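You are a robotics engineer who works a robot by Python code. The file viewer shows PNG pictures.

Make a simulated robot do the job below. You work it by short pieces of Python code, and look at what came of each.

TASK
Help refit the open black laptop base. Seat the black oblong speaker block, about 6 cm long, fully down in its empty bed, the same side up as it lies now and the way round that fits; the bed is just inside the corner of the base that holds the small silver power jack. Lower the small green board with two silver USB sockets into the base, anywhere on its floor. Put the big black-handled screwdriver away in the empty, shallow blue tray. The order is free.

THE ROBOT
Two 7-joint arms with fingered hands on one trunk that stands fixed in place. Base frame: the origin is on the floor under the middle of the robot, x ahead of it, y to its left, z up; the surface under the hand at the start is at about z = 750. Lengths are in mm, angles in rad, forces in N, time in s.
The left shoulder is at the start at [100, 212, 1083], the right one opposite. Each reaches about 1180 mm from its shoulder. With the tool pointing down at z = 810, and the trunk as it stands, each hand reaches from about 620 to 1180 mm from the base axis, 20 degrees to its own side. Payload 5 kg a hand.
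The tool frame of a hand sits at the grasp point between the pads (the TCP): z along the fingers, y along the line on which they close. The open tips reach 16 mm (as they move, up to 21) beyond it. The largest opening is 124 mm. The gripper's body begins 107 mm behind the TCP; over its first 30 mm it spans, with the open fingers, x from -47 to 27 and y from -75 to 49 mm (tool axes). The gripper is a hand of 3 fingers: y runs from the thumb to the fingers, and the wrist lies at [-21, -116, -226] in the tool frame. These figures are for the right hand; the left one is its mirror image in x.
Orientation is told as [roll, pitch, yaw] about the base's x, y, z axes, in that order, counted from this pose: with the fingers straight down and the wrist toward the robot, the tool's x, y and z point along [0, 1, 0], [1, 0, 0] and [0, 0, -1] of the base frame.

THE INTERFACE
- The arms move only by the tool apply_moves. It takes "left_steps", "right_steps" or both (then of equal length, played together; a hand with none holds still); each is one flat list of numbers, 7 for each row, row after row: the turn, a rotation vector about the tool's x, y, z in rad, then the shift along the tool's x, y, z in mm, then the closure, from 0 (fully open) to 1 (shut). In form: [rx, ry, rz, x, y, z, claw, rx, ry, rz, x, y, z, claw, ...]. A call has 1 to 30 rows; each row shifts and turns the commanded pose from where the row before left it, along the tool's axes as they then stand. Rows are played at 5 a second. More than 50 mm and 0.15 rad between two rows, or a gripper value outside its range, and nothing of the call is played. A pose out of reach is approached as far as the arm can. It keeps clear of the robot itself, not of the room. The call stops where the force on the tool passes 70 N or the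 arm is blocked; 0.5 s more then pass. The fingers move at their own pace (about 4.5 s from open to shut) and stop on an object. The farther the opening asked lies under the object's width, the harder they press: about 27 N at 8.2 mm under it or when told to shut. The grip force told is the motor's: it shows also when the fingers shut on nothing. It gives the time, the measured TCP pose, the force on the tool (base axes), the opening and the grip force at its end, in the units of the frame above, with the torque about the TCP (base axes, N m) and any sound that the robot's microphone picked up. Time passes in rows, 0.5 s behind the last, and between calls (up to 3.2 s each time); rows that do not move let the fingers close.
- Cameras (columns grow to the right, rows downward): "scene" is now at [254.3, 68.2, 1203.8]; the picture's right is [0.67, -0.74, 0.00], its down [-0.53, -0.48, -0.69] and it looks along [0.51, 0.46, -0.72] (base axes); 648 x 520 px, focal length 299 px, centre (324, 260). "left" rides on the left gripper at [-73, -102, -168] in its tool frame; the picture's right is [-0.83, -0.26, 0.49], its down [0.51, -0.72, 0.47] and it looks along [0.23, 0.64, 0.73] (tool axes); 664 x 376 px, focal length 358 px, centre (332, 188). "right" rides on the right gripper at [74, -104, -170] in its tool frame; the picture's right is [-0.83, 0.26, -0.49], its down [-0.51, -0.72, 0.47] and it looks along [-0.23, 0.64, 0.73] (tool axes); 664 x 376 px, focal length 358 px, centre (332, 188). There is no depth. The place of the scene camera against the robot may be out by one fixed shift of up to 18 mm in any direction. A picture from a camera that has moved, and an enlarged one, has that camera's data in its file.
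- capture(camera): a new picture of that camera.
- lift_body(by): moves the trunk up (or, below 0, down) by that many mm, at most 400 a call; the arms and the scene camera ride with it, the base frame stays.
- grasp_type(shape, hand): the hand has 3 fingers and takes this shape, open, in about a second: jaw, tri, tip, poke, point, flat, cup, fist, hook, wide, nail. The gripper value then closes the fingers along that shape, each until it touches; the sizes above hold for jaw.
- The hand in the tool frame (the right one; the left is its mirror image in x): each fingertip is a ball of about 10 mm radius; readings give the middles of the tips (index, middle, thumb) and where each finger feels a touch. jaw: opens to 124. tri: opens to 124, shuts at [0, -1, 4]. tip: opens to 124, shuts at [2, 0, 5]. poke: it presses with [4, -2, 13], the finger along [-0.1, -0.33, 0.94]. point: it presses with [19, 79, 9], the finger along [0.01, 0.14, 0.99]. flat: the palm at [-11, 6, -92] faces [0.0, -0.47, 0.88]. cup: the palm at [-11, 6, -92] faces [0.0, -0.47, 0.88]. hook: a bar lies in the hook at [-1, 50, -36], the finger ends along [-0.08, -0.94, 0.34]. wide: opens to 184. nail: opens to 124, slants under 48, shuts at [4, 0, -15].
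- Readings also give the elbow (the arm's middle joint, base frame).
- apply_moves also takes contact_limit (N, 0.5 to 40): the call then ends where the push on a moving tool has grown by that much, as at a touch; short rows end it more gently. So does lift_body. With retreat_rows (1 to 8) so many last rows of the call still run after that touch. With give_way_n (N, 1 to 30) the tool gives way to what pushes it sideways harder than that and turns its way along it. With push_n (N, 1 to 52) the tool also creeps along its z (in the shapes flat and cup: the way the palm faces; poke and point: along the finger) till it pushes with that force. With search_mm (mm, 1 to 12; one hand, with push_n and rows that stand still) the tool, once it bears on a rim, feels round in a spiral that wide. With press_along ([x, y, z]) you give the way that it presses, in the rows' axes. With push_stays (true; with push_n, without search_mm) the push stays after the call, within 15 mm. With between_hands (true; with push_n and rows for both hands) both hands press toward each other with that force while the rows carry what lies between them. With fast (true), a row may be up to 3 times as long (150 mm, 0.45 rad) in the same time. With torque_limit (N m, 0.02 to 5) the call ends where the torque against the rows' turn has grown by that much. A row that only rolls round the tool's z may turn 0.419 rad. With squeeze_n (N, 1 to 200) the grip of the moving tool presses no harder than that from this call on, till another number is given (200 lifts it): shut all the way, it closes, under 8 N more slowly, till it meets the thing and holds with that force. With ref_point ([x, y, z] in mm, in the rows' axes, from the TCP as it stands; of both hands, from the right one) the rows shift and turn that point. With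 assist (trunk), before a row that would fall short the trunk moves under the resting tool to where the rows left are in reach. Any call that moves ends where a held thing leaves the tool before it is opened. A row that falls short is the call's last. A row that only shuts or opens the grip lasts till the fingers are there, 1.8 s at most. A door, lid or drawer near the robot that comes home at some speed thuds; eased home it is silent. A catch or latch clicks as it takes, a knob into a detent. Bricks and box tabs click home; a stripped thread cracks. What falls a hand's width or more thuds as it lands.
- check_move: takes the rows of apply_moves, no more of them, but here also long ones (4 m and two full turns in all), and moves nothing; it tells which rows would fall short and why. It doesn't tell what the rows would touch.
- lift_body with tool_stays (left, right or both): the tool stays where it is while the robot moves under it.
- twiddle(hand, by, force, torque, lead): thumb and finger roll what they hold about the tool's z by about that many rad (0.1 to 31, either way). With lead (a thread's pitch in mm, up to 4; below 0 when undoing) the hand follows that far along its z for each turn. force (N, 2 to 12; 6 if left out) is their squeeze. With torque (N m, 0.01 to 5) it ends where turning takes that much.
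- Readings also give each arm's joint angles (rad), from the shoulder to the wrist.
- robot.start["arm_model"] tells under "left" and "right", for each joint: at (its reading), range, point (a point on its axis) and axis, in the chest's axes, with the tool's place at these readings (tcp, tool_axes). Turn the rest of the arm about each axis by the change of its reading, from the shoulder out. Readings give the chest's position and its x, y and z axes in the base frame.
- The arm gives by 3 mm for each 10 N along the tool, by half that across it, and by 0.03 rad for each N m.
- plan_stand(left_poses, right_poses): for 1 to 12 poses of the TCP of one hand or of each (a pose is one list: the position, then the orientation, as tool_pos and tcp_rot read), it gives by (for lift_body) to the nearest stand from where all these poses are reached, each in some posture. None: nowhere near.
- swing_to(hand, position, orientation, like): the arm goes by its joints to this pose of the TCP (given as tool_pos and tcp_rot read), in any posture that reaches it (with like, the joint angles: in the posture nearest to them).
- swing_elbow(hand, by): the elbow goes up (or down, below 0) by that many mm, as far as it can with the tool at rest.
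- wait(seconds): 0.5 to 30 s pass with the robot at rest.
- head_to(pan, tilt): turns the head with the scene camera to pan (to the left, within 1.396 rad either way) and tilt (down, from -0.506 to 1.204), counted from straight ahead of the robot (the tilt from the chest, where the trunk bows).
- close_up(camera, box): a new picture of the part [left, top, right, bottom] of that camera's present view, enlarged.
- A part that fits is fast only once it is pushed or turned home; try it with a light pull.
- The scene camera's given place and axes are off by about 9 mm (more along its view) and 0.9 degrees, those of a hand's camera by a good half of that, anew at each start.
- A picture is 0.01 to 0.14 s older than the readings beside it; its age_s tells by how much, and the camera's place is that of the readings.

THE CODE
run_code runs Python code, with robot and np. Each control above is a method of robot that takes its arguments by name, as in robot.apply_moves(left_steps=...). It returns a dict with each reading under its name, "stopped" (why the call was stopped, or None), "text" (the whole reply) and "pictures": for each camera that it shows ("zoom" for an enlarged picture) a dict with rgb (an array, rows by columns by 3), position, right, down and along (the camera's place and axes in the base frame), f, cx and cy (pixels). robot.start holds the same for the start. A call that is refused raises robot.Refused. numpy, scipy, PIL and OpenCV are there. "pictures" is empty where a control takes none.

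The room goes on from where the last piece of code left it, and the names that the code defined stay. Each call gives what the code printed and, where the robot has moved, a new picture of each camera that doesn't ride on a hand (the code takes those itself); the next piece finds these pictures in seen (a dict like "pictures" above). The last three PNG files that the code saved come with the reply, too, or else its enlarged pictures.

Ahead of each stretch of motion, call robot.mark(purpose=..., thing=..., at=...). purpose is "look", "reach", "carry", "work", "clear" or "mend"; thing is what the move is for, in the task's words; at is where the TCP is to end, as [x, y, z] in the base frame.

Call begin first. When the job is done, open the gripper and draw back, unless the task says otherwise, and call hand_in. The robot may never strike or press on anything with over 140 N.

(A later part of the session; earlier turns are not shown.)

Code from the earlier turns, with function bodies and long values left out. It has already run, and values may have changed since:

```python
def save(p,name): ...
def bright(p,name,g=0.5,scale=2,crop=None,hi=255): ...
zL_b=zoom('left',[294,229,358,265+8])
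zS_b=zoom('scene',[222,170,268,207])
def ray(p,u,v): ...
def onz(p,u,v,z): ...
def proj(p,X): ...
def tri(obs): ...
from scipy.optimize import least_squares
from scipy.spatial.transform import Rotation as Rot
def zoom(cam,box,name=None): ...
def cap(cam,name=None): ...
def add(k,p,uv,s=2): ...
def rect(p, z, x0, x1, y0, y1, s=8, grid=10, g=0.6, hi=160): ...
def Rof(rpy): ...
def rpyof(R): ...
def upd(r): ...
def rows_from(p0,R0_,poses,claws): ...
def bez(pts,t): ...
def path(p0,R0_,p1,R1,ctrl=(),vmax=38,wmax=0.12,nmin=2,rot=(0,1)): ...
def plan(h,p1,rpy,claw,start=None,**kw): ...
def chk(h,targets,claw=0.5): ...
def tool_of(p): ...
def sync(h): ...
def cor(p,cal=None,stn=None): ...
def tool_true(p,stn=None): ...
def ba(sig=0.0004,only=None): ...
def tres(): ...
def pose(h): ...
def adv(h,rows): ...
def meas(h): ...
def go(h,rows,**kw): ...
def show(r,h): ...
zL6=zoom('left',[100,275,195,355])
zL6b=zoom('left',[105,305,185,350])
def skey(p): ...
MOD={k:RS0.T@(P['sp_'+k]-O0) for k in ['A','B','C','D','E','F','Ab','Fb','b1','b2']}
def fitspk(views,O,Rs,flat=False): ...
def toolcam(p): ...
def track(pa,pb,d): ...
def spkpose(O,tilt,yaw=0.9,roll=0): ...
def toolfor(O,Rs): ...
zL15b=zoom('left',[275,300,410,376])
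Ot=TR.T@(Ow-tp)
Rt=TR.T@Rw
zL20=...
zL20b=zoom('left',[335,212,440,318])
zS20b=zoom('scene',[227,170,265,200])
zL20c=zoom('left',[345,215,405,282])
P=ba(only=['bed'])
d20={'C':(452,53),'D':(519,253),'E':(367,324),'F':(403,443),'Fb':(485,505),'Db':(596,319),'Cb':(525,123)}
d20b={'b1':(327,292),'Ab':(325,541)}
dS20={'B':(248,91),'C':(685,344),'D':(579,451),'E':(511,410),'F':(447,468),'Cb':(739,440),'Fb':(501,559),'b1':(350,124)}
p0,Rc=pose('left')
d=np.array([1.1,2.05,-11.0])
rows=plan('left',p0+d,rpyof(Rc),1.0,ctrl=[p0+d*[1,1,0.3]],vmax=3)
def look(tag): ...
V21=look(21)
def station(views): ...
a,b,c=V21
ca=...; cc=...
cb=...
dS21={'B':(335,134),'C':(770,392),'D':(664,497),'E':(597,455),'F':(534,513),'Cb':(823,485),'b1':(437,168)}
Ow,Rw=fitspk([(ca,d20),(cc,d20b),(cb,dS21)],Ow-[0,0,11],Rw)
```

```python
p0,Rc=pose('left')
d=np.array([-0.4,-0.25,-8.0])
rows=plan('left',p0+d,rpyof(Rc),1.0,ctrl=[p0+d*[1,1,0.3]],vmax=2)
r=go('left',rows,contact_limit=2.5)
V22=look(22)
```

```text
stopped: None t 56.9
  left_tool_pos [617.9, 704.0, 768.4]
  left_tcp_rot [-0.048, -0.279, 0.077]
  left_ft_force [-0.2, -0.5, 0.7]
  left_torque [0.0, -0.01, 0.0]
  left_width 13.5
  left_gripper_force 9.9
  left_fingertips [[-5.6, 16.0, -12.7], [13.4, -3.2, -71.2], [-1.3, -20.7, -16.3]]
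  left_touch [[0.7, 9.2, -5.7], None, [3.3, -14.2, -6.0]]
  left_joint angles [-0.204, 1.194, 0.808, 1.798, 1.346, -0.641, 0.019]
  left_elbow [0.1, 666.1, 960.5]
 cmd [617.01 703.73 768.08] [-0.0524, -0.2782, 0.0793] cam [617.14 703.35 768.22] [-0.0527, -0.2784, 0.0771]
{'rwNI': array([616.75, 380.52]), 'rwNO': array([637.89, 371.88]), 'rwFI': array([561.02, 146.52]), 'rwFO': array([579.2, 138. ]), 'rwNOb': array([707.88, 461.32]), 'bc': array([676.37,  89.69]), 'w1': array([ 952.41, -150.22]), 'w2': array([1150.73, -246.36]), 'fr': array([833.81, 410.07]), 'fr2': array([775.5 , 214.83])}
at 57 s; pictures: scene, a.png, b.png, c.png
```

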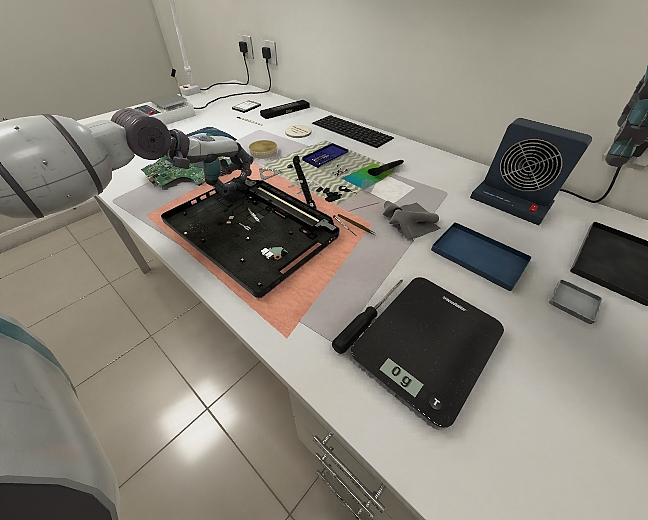

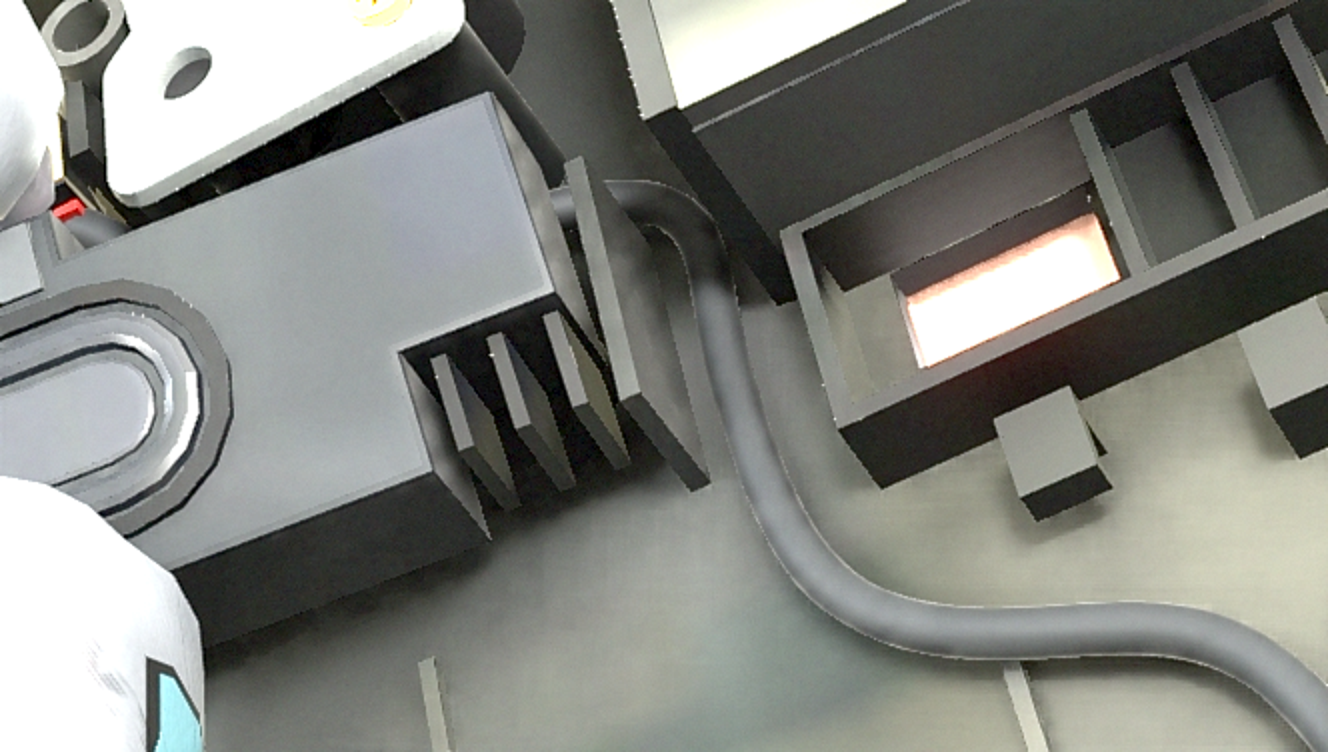

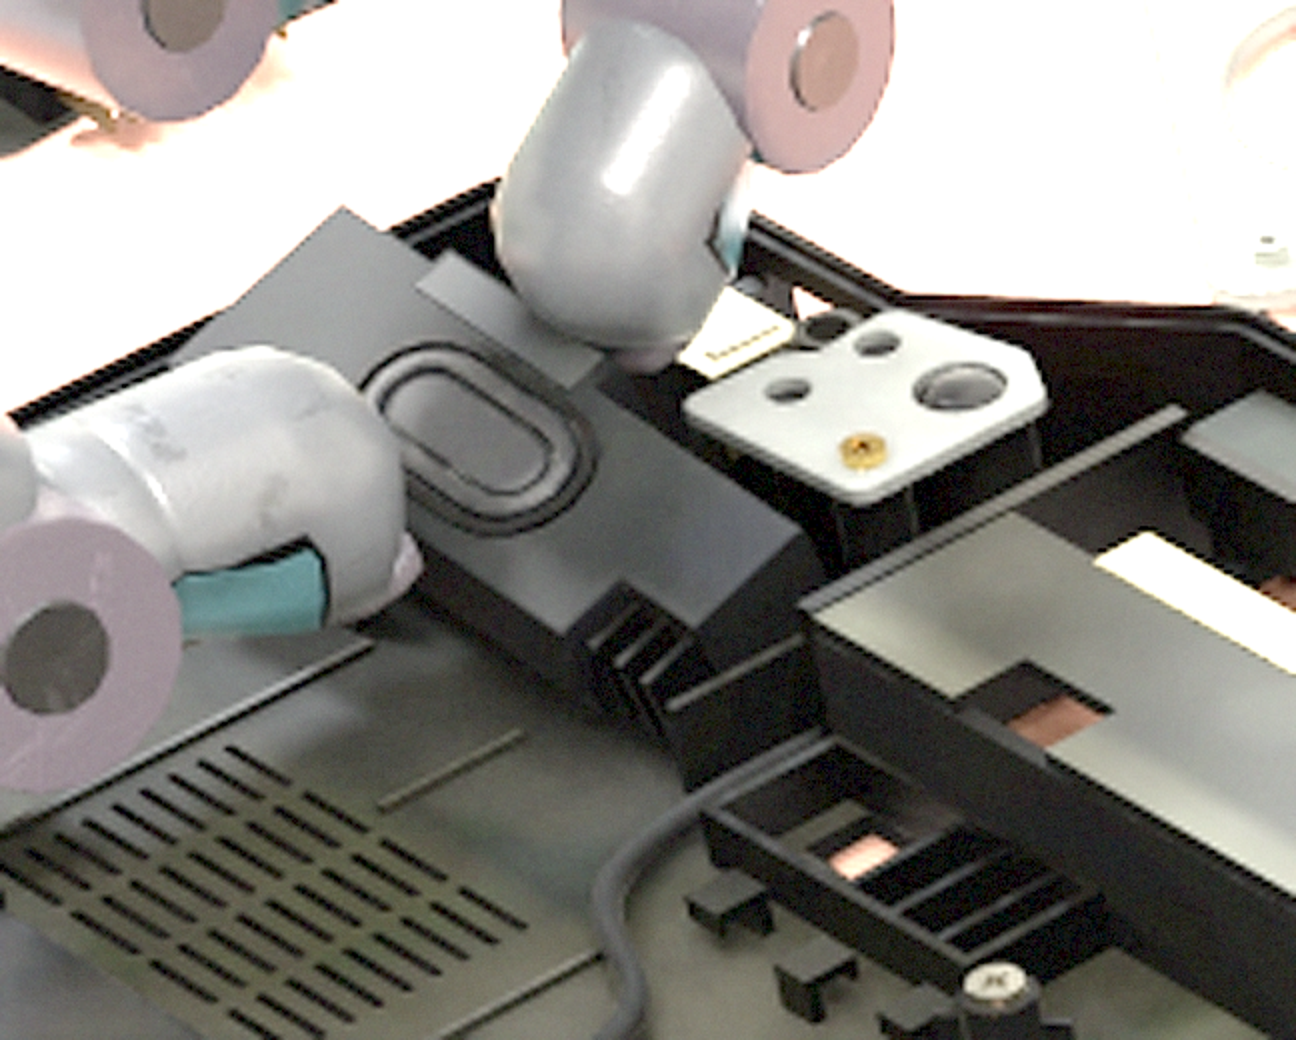

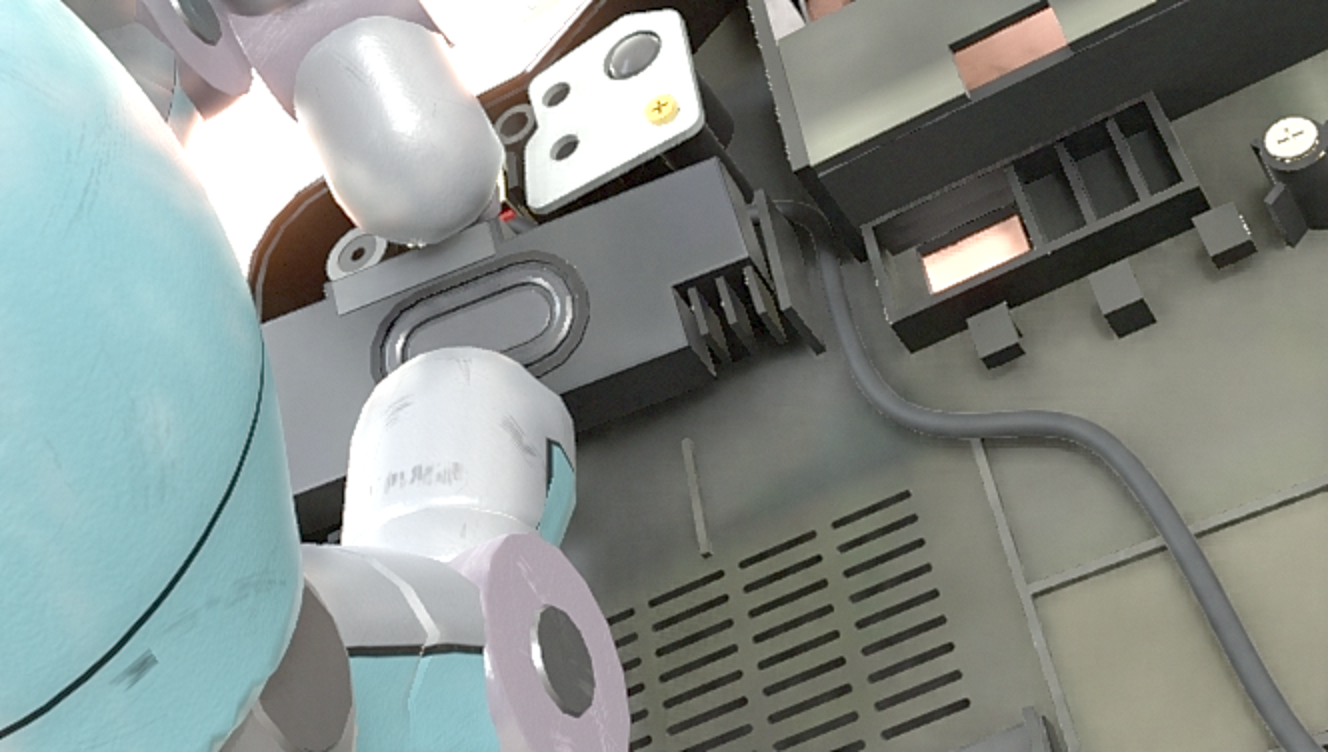

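```python
a,b,c=V22
ca,cc=station([(a,{'rwNI':(619,401),'rwNO':(641,392),'rwFI':(564,164),'rwFO':(582,156),'rwNOb':(711,483),'bc':(678,106),'fr':(838,429),'fr2':(779,233)}),(c,{'w1':(950,45),'w2':(1049,1),'line':(686,439),'line2':(706,554),'screw':(659,106),'hole':(565,148),'boss':(358,254)})])
cb,=station([(b,{'screw':(863,446),'bc':(812,616),'w1':(1029,659),'w2':(1118,712),'fr':(700,808),'line':(523,735),'line2':(380,807)})])
d22={'C':(490,91),'D':(555,292),'E':(397,351),'F':(432,470),'Fb':(492,542)}
d22b={'b1':(323,285)}
dS22={'B':(344,205),'C':(805,531),'D':(692,630),'E':(622,580),'F':(562,637),'b1':(450,250)}
Ow,Rw=fitspk([(ca,d22),(cc,d22b),(cb,dS22)],Ow-[0,0,8],Rw)
for k in ['A','B','Ab','Bb','C','D','Cb','Db','Fb']: print(k,Ow+Rw@MOD[k])
```

```text
stn [ 0.04 -0.84  0.06] rms 1.47
stn [-0.05  0.04  0.03] rms 0.44
spk [615.   699.09 766.89] [  8.38 -18.07   0.32] rms 0.8 sd [0.18 0.09 0.15] [0.23 0.48 0.21]
A [599.8  725.54 776.73]
B [619.13 725.91 783.08]
Ab [602.78 727.22 767.33]
Bb [622.19 727.38 773.67]
C [621.42 669.34 774.95]
D [609.81 669.44 771.19]
Cb [624.48 670.82 765.55]
Db [612.87 670.91 761.78]
Fb [605.77 679.2  760.77]
at 57 s; pictures: none, as the robot has not moved
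```

```python
def move_spk(pivot,rotvec,shift,n,claw=1.0,**kw):
    p0,Rc=pose('left');tp,_=tool_of(cap('left'));piv=np.array(pivot)+(p0-tp)
    ps=[]
    for i in range(1,n+1):
        Q=Rot.from_rotvec(np.array(rotvec)*i/n).as_matrix();ps.append((piv+Q@(p0-piv)+np.array(shift)*i/n,Q@Rc))
    return go('left',rows_from(p0,Rc,ps,[claw]*n),**kw)
robot.mark(purpose='carry',thing='black oblong speaker block',at=[617,703,765])
r=move_spk([617.9,727.35,772.3],Rw[:,0]*np.radians(-3.0)+np.array([0,0,np.radians(0.4)]),[0,-1.45,0.2],5,contact_limit=3)
V23=look(23)
```

```text
stopped: None t 58.2
  left_tool_pos [617.4, 703.0, 769.7]
  left_tcp_rot [-0.099, -0.271, 0.088]
  left_ft_force [0.6, -0.3, -0.1]
  left_torque [-0.03, 0.04, -0.02]
  left_width 13.5
  left_gripper_force 9.9
  left_fingertips [[-5.6, 16.0, -12.7], [13.4, -3.2, -71.2], [-3.7, -20.9, -15.7]]
  left_touch [[1.3, 9.1, -6.3], None, [3.2, -13.5, -6.0]]
  left_joint angles [-0.211, 1.199, 0.815, 1.78, 1.419, -0.641, -0.007]
  left_elbow [3.9, 666.1, 967.6]
 cmd [616.78 702.12 769.48] [-0.104, -0.2744, 0.0841] cam [616.84 702.75 770.35] [-0.1012, -0.2739, 0.0891]
{'rwNI': array([634.14, 423.43]), 'rwNO': array([655.35, 415.56]), 'rwFI': array([577.46, 189.3 ]), 'rwFO': array([595.82, 181.49]), 'rwNOb': array([717.75, 505.69]), 'bc': array([702.34, 138.11]), 'w1': array([979.65, -89.31]), 'w2': array([1178.64, -176.71]), 'fr': array([849.84, 459.64]), 'fr2': array([790.88, 264.27])}
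at 58 s; pictures: scene, a.png, b.png, c.png
```

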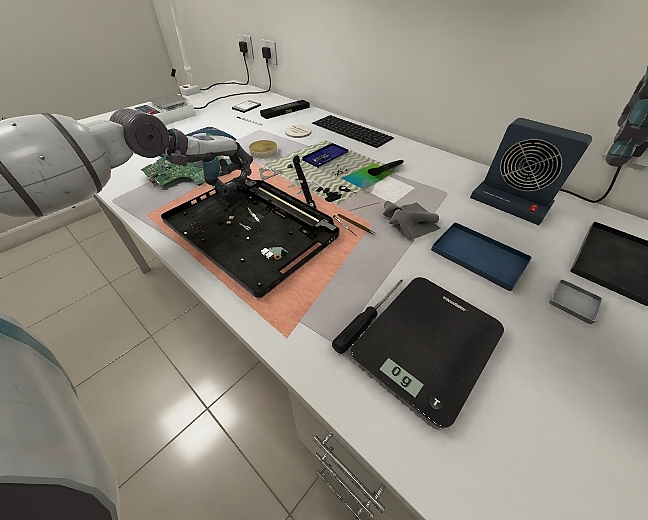

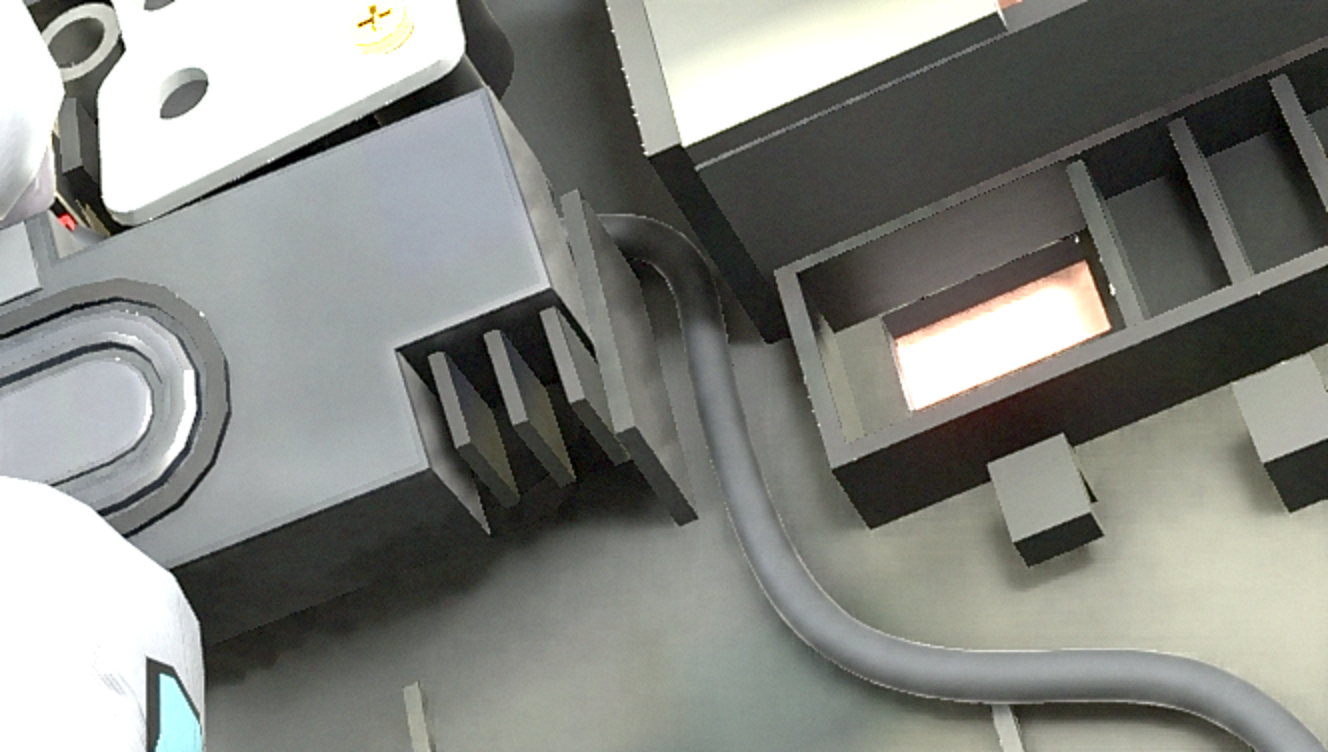

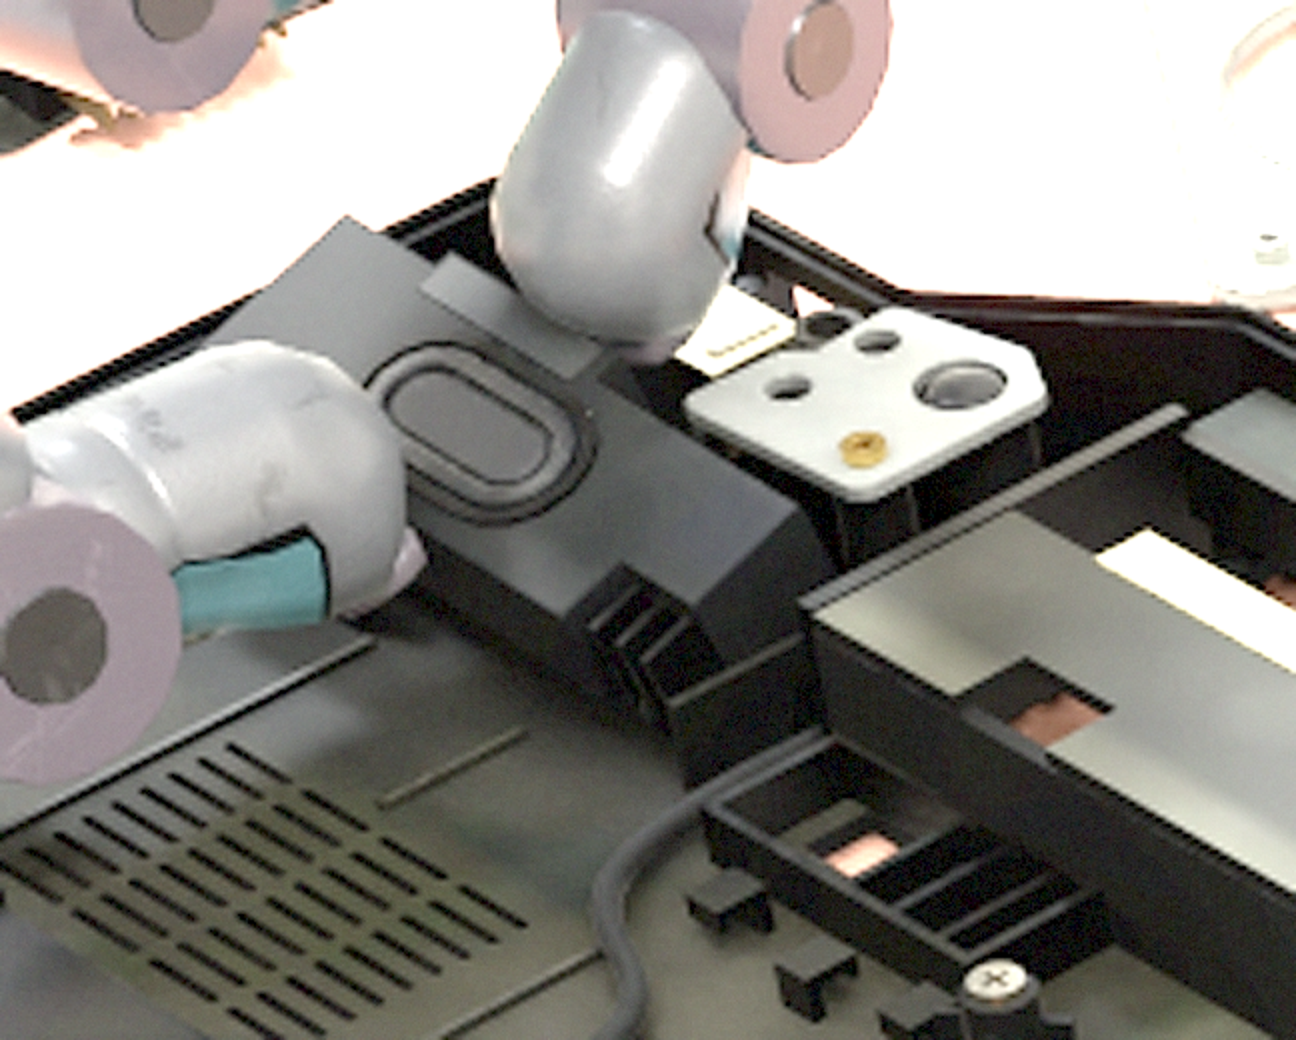

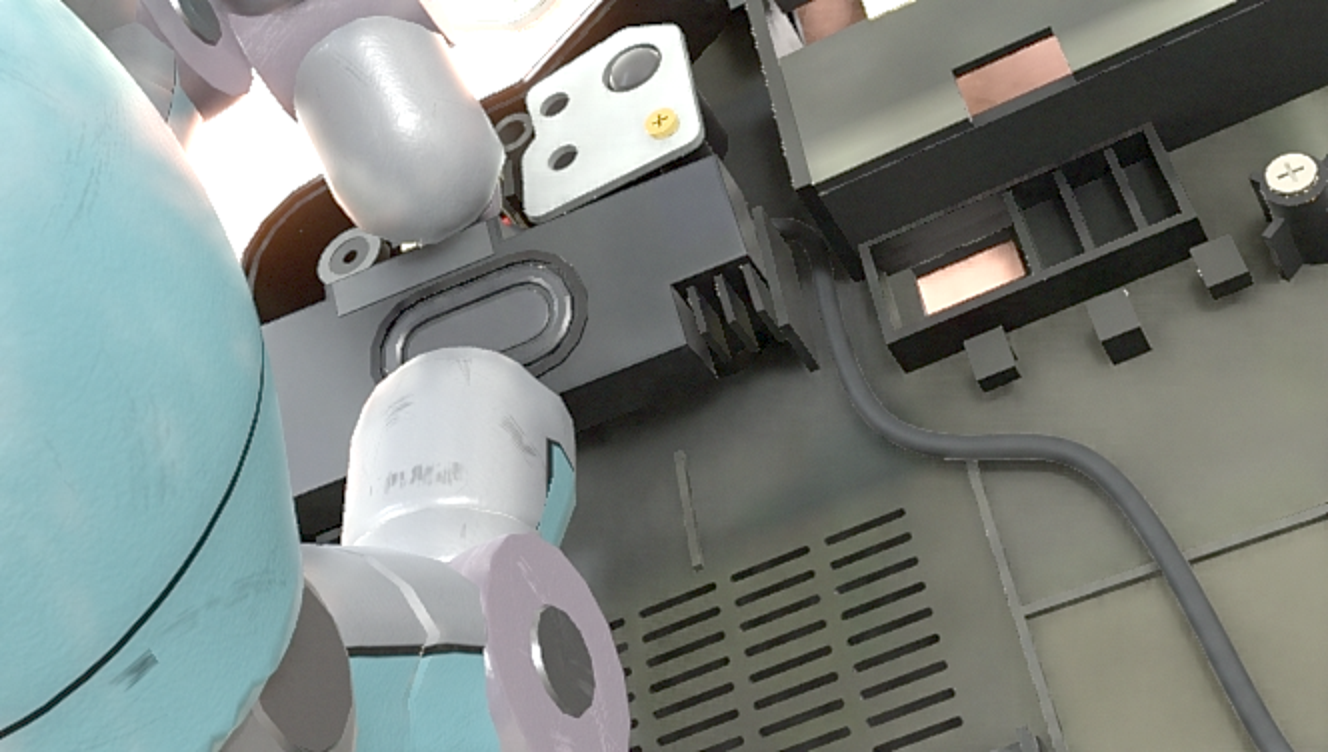

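```python
a,b,c=V23
ca,cc=station([(a,{'rwNI':(615,435),'rwNO':(636,427),'rwFI':(560,198),'rwFO':(579,189),'rwNOb':(698,518),'bc':(684,147),'fr':(832,470),'fr2':(774,273)}),(c,{'w1':(952,69),'w2':(1052,27),'line':(680,451),'line2':(698,568),'screw':(659,120),'hole':(563,157),'boss':(349,257)})])
cb,=station([(b,{'screw':(863,444),'bc':(812,614),'w1':(1030,657),'w2':(1119,710),'fr':(701,806),'line':(524,733),'line2':(381,805)})])
d23={'C':(487,87),'D':(552,288),'E':(395,348),'F':(429,467),'Fb':(491,538)}
d23b={'b1':(323,286)}
dS23={'B':(349,214),'C':(803,507),'D':(693,608),'E':(623,561),'F':(562,618),'b1':(454,252)}
Ow,Rw=fitspk([(ca,d23),(cc,d23b),(cb,dS23)],Ow,Rw)
for k in ['A','B','Ab','Bb','C','D','Cb','Db','Fb']: print(k,Ow+Rw@MOD[k])
# the wall rib in the earlier pictures
bright(zL_b,'a.png',g=0.6,hi=45,scale=8,crop=(90,205,200,290))
bright(zL6b,'b.png',g=0.6,hi=60,scale=7,crop=(10,165,185,250))
bright(zS_b,'c.png',g=0.6,hi=40,scale=8,crop=(130,110,240,225))
```

```text
stn [ 1.29 -0.36  1.07] rms 1.22
stn [-0.09  0.    0.01] rms 0.42
spk [614.88 697.69 767.83] [  4.86 -17.85   1.18] rms 0.65 sd [0.17 0.08 0.14] [0.22 0.47 0.21]
A [599.82 724.74 776.15]
B [619.17 725.4  782.41]
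Ab [602.78 725.85 766.66]
Bb [622.21 726.31 772.93]
C [621.22 668.45 777.6 ]
D [609.6  668.37 773.87]
Cb [624.25 669.36 768.11]
Db [612.64 669.28 764.39]
Fb [605.56 677.52 762.91]
at 58 s; pictures: a.png, b.png, c.png
```

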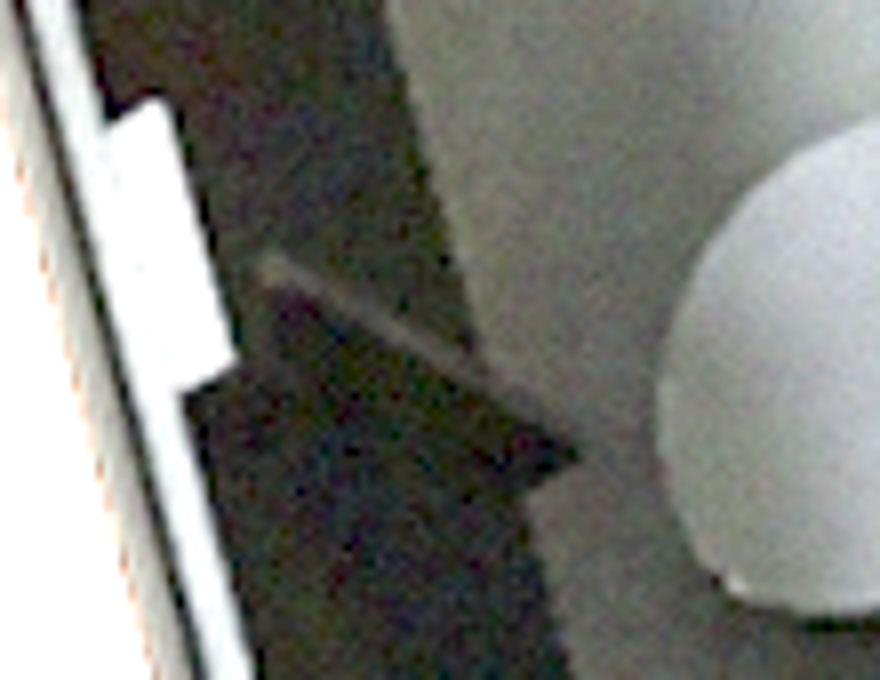

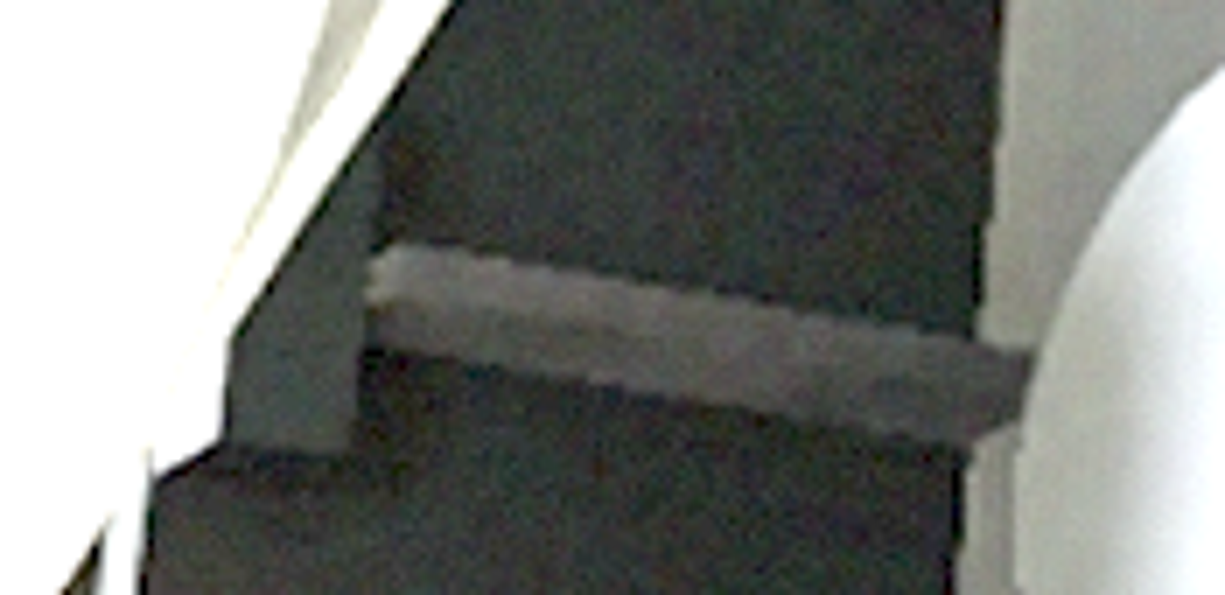

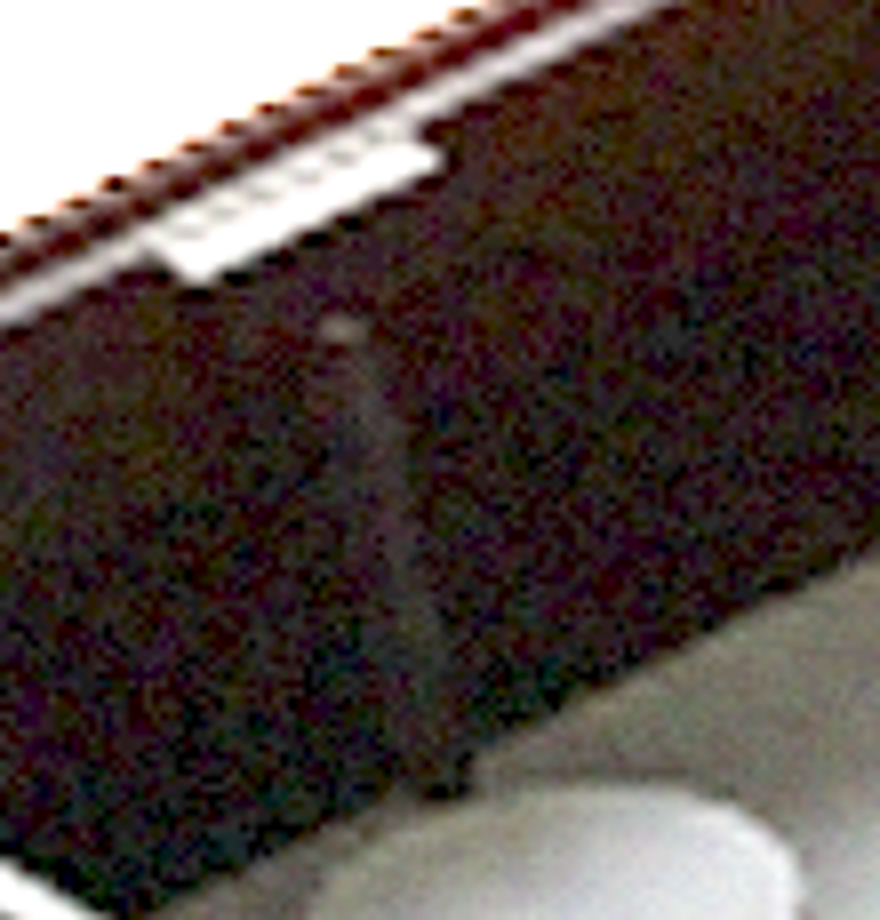

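```python
p0,Rc=pose('left')
ds=[[0.7,0,0],[1.3,0,-0.2],[1.3,0,-1.0],[1.3,0.05,-1.9],[1.3,0.1,-2.8],[1.3,0.2,-3.6]]
r=go('left',rows_from(p0,Rc,[(p0+np.array(d),Rc) for d in ds],[1.0]*len(ds)),contact_limit=2.5)
V24=look(24)
```

```text
stopped: None t 59.7
  left_tool_pos [617.8, 703.1, 766.5]
  left_tcp_rot [-0.099, -0.269, 0.09]
  left_ft_force [0.5, 1.0, 0.1]
  left_torque [-0.04, -0.02, 0.01]
  left_width 13.5
  left_gripper_force 10.3
  left_fingertips [[-5.6, 16.0, -12.7], [13.4, -3.2, -71.2], [-3.7, -20.9, -15.7]]
  left_touch [[0.8, 9.3, -6.6], None, [3.5, -13.3, -6.1]]
  left_joint angles [-0.208, 1.203, 0.805, 1.775, 1.421, -0.632, -0.007]
  left_elbow [6.0, 666.7, 967.2]
 cmd [618.08 702.32 765.88] [-0.104, -0.2744, 0.0841] cam [617.82 701.69 766.55] [-0.1032, -0.2718, 0.0905]
{'rwNI': array([589.16, 403.18]), 'rwNO': array([610.63, 395.24]), 'rwFI': array([534.65, 166.99]), 'rwFO': array([553.22, 159.1 ]), 'rwNOb': array([674.41, 486.84]), 'bc': array([658.99, 114.41]), 'w1': array([ 940.76, -115.22]), 'w2': array([1142.1 , -203.64]), 'fr': array([806.78, 439.9 ]), 'fr2': array([749.42, 242.74])}
at 60 s; pictures: scene, a.png, b.png, c.png
```

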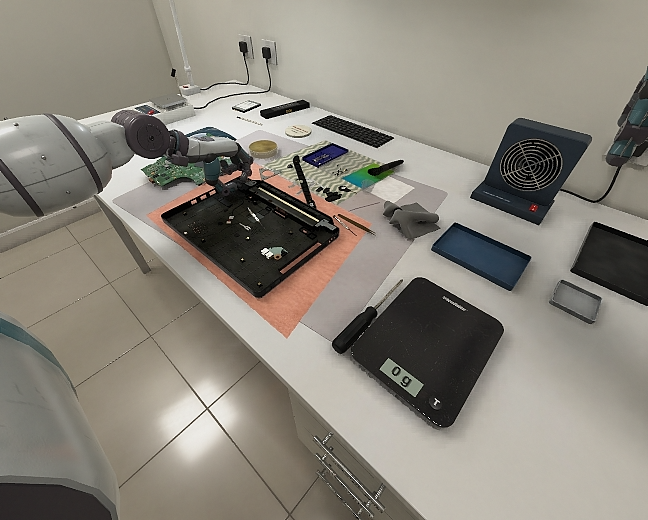

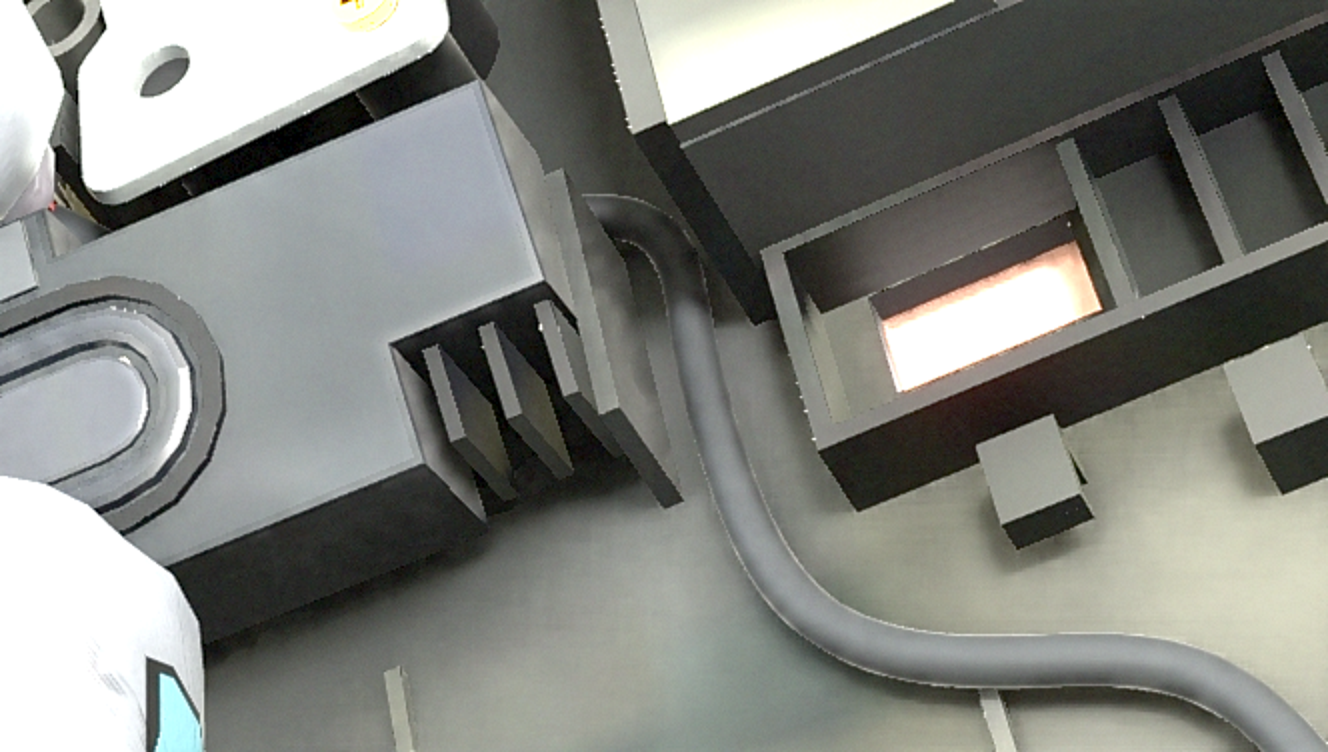

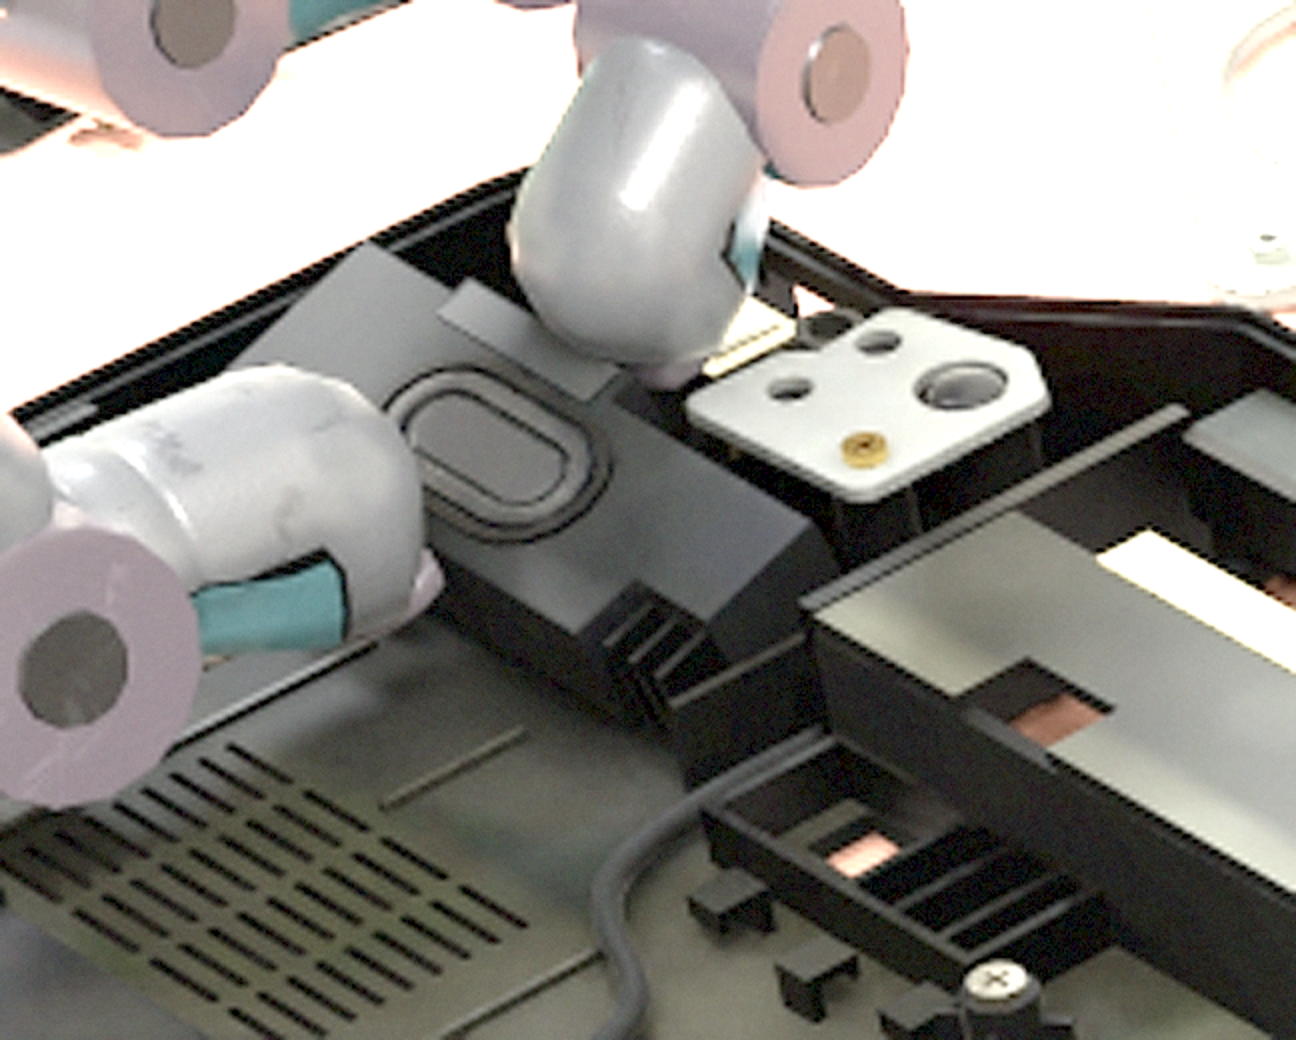

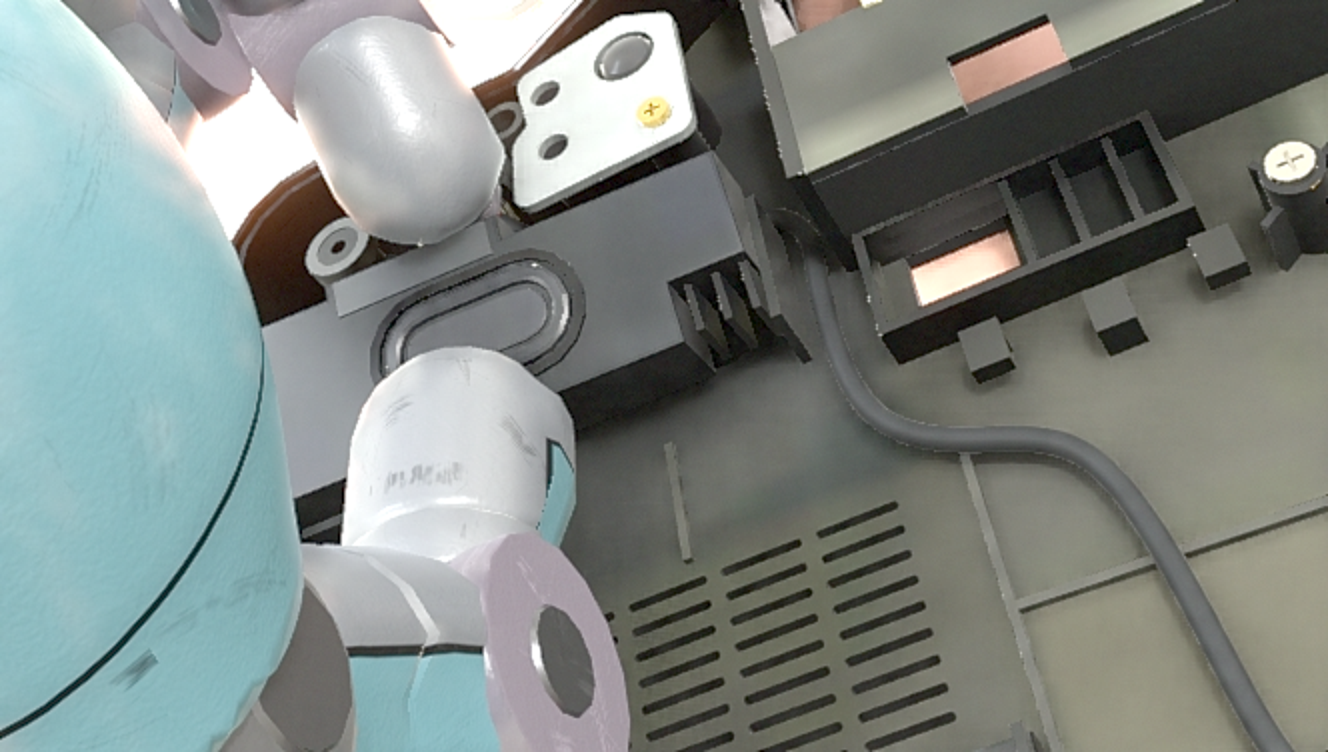

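```python
a,b,c=V24
ca,cc=station([(a,{'rwNI':(598,414),'rwNO':(620,406),'rwFI':(545,176),'rwFO':(564,169),'rwNOb':(684,499),'bc':(669,122),'fr':(818,451),'fr2':(760,253)}),(c,{'w1':(947,57),'w2':(1047,15),'line':(669,444),'line2':(686,559),'screw':(651,109),'hole':(553,147),'boss':(338,247)})])
cb,=station([(b,{'screw':(864,445),'bc':(813,615),'w1':(1031,658),'w2':(1120,711),'fr':(702,807),'line':(525,734),'line2':(382,806)})])
d24={'C':(480,79),'D':(544,281),'E':(388,342),'F':(424,462),'Fb':(487,529)}
d24b={'b1':(324,287)}
dS24={'B':(368,239),'C':(812,520),'D':(704,622),'E':(635,577),'F':(575,636),'b1':(470,275)}
Ow,Rw=fitspk([(ca,d24),(cc,d24b),(cb,dS24)],Ow,Rw)
for k in ['A','B','Ab','Bb','C','D','Cb','Db','Fb']: print(k,Ow+Rw@MOD[k])
tp,TR=tool_of(a);print('index',tp+TR@[-5.4,16.2,-13.3],'nail',tp+TR@[-5,10,-5],tp+TR@[-10.5,11,-4.5],'knuckle',tp+TR@[-12,-47,-25.5],tp+TR@[13,-47,-25.5])
```

```text
stn [-0.02 -0.19  0.6 ] rms 1.09
stn [-0.09 -0.02  0.  ] rms 0.42
spk [615.84 697.67 765.21] [  3.18 -18.19   1.25] rms 0.58 sd [0.17 0.09 0.14] [0.22 0.47 0.2 ]
A [600.94 725.05 772.67]
B [620.26 725.73 779.04]
Ab [603.97 725.87 763.17]
Bb [623.36 726.35 769.55]
C [621.87 668.65 775.82]
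D [610.28 668.56 772.02]
Cb [624.97 669.27 766.33]
Db [613.38 669.18 762.53]
Fb [606.38 677.44 760.79]
index [630.04 698.78 784.18] nail [626.35 697.99 774.52] [627.79 692.58 774.86] knuckle [566.46 687.68 779.55] [564.9  712.51 777.07]
at 60 s; pictures: none, as the robot has not moved
```

```python
robot.mark(purpose='clear',thing='black oblong speaker block',at=[618,703,767])
r=go('left',[0,0,0,0,0,0,0.80]*2)
V25=look(25)
```

```text
stopped: None t 61.1
  left_tool_pos [617.9, 703.0, 766.6]
  left_tcp_rot [-0.099, -0.269, 0.09]
  left_ft_force [-0.1, 0.3, -0.3]
  left_mean force [0.06, 0.28, 0.08]
  left_torque [0.0, 0.0, 0.0]
  left_width 26.0
  left_gripper_force 0.1
  left_fingertips [[-4.7, 22.7, -14.6], [13.5, -4.3, -57.3], [-2.8, -23.9, -15.4]]
  left_joint angles [-0.208, 1.203, 0.805, 1.775, 1.419, -0.632, -0.007]
  left_elbow [6.0, 666.7, 967.2]
 cmd [618.08 702.32 765.88] [-0.104, -0.2744, 0.0841] cam [617.97 701.51 766.7 ] [-0.1029, -0.2721, 0.0903]
{'rwNI': array([587.4 , 408.17]), 'rwNO': array([608.87, 400.23]), 'rwFI': array([532.99, 171.74]), 'rwFO': array([551.56, 163.86]), 'rwNOb': array([672.73, 491.73]), 'bc': array([657.16, 119.37]), 'w1': array([ 938.89, -110.37]), 'w2': array([1140.17, -198.78]), 'fr': array([804.98, 444.93]), 'fr2': array([747.7 , 247.57])}
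at 61 s; pictures: scene, a.png, b.png, c.png
```

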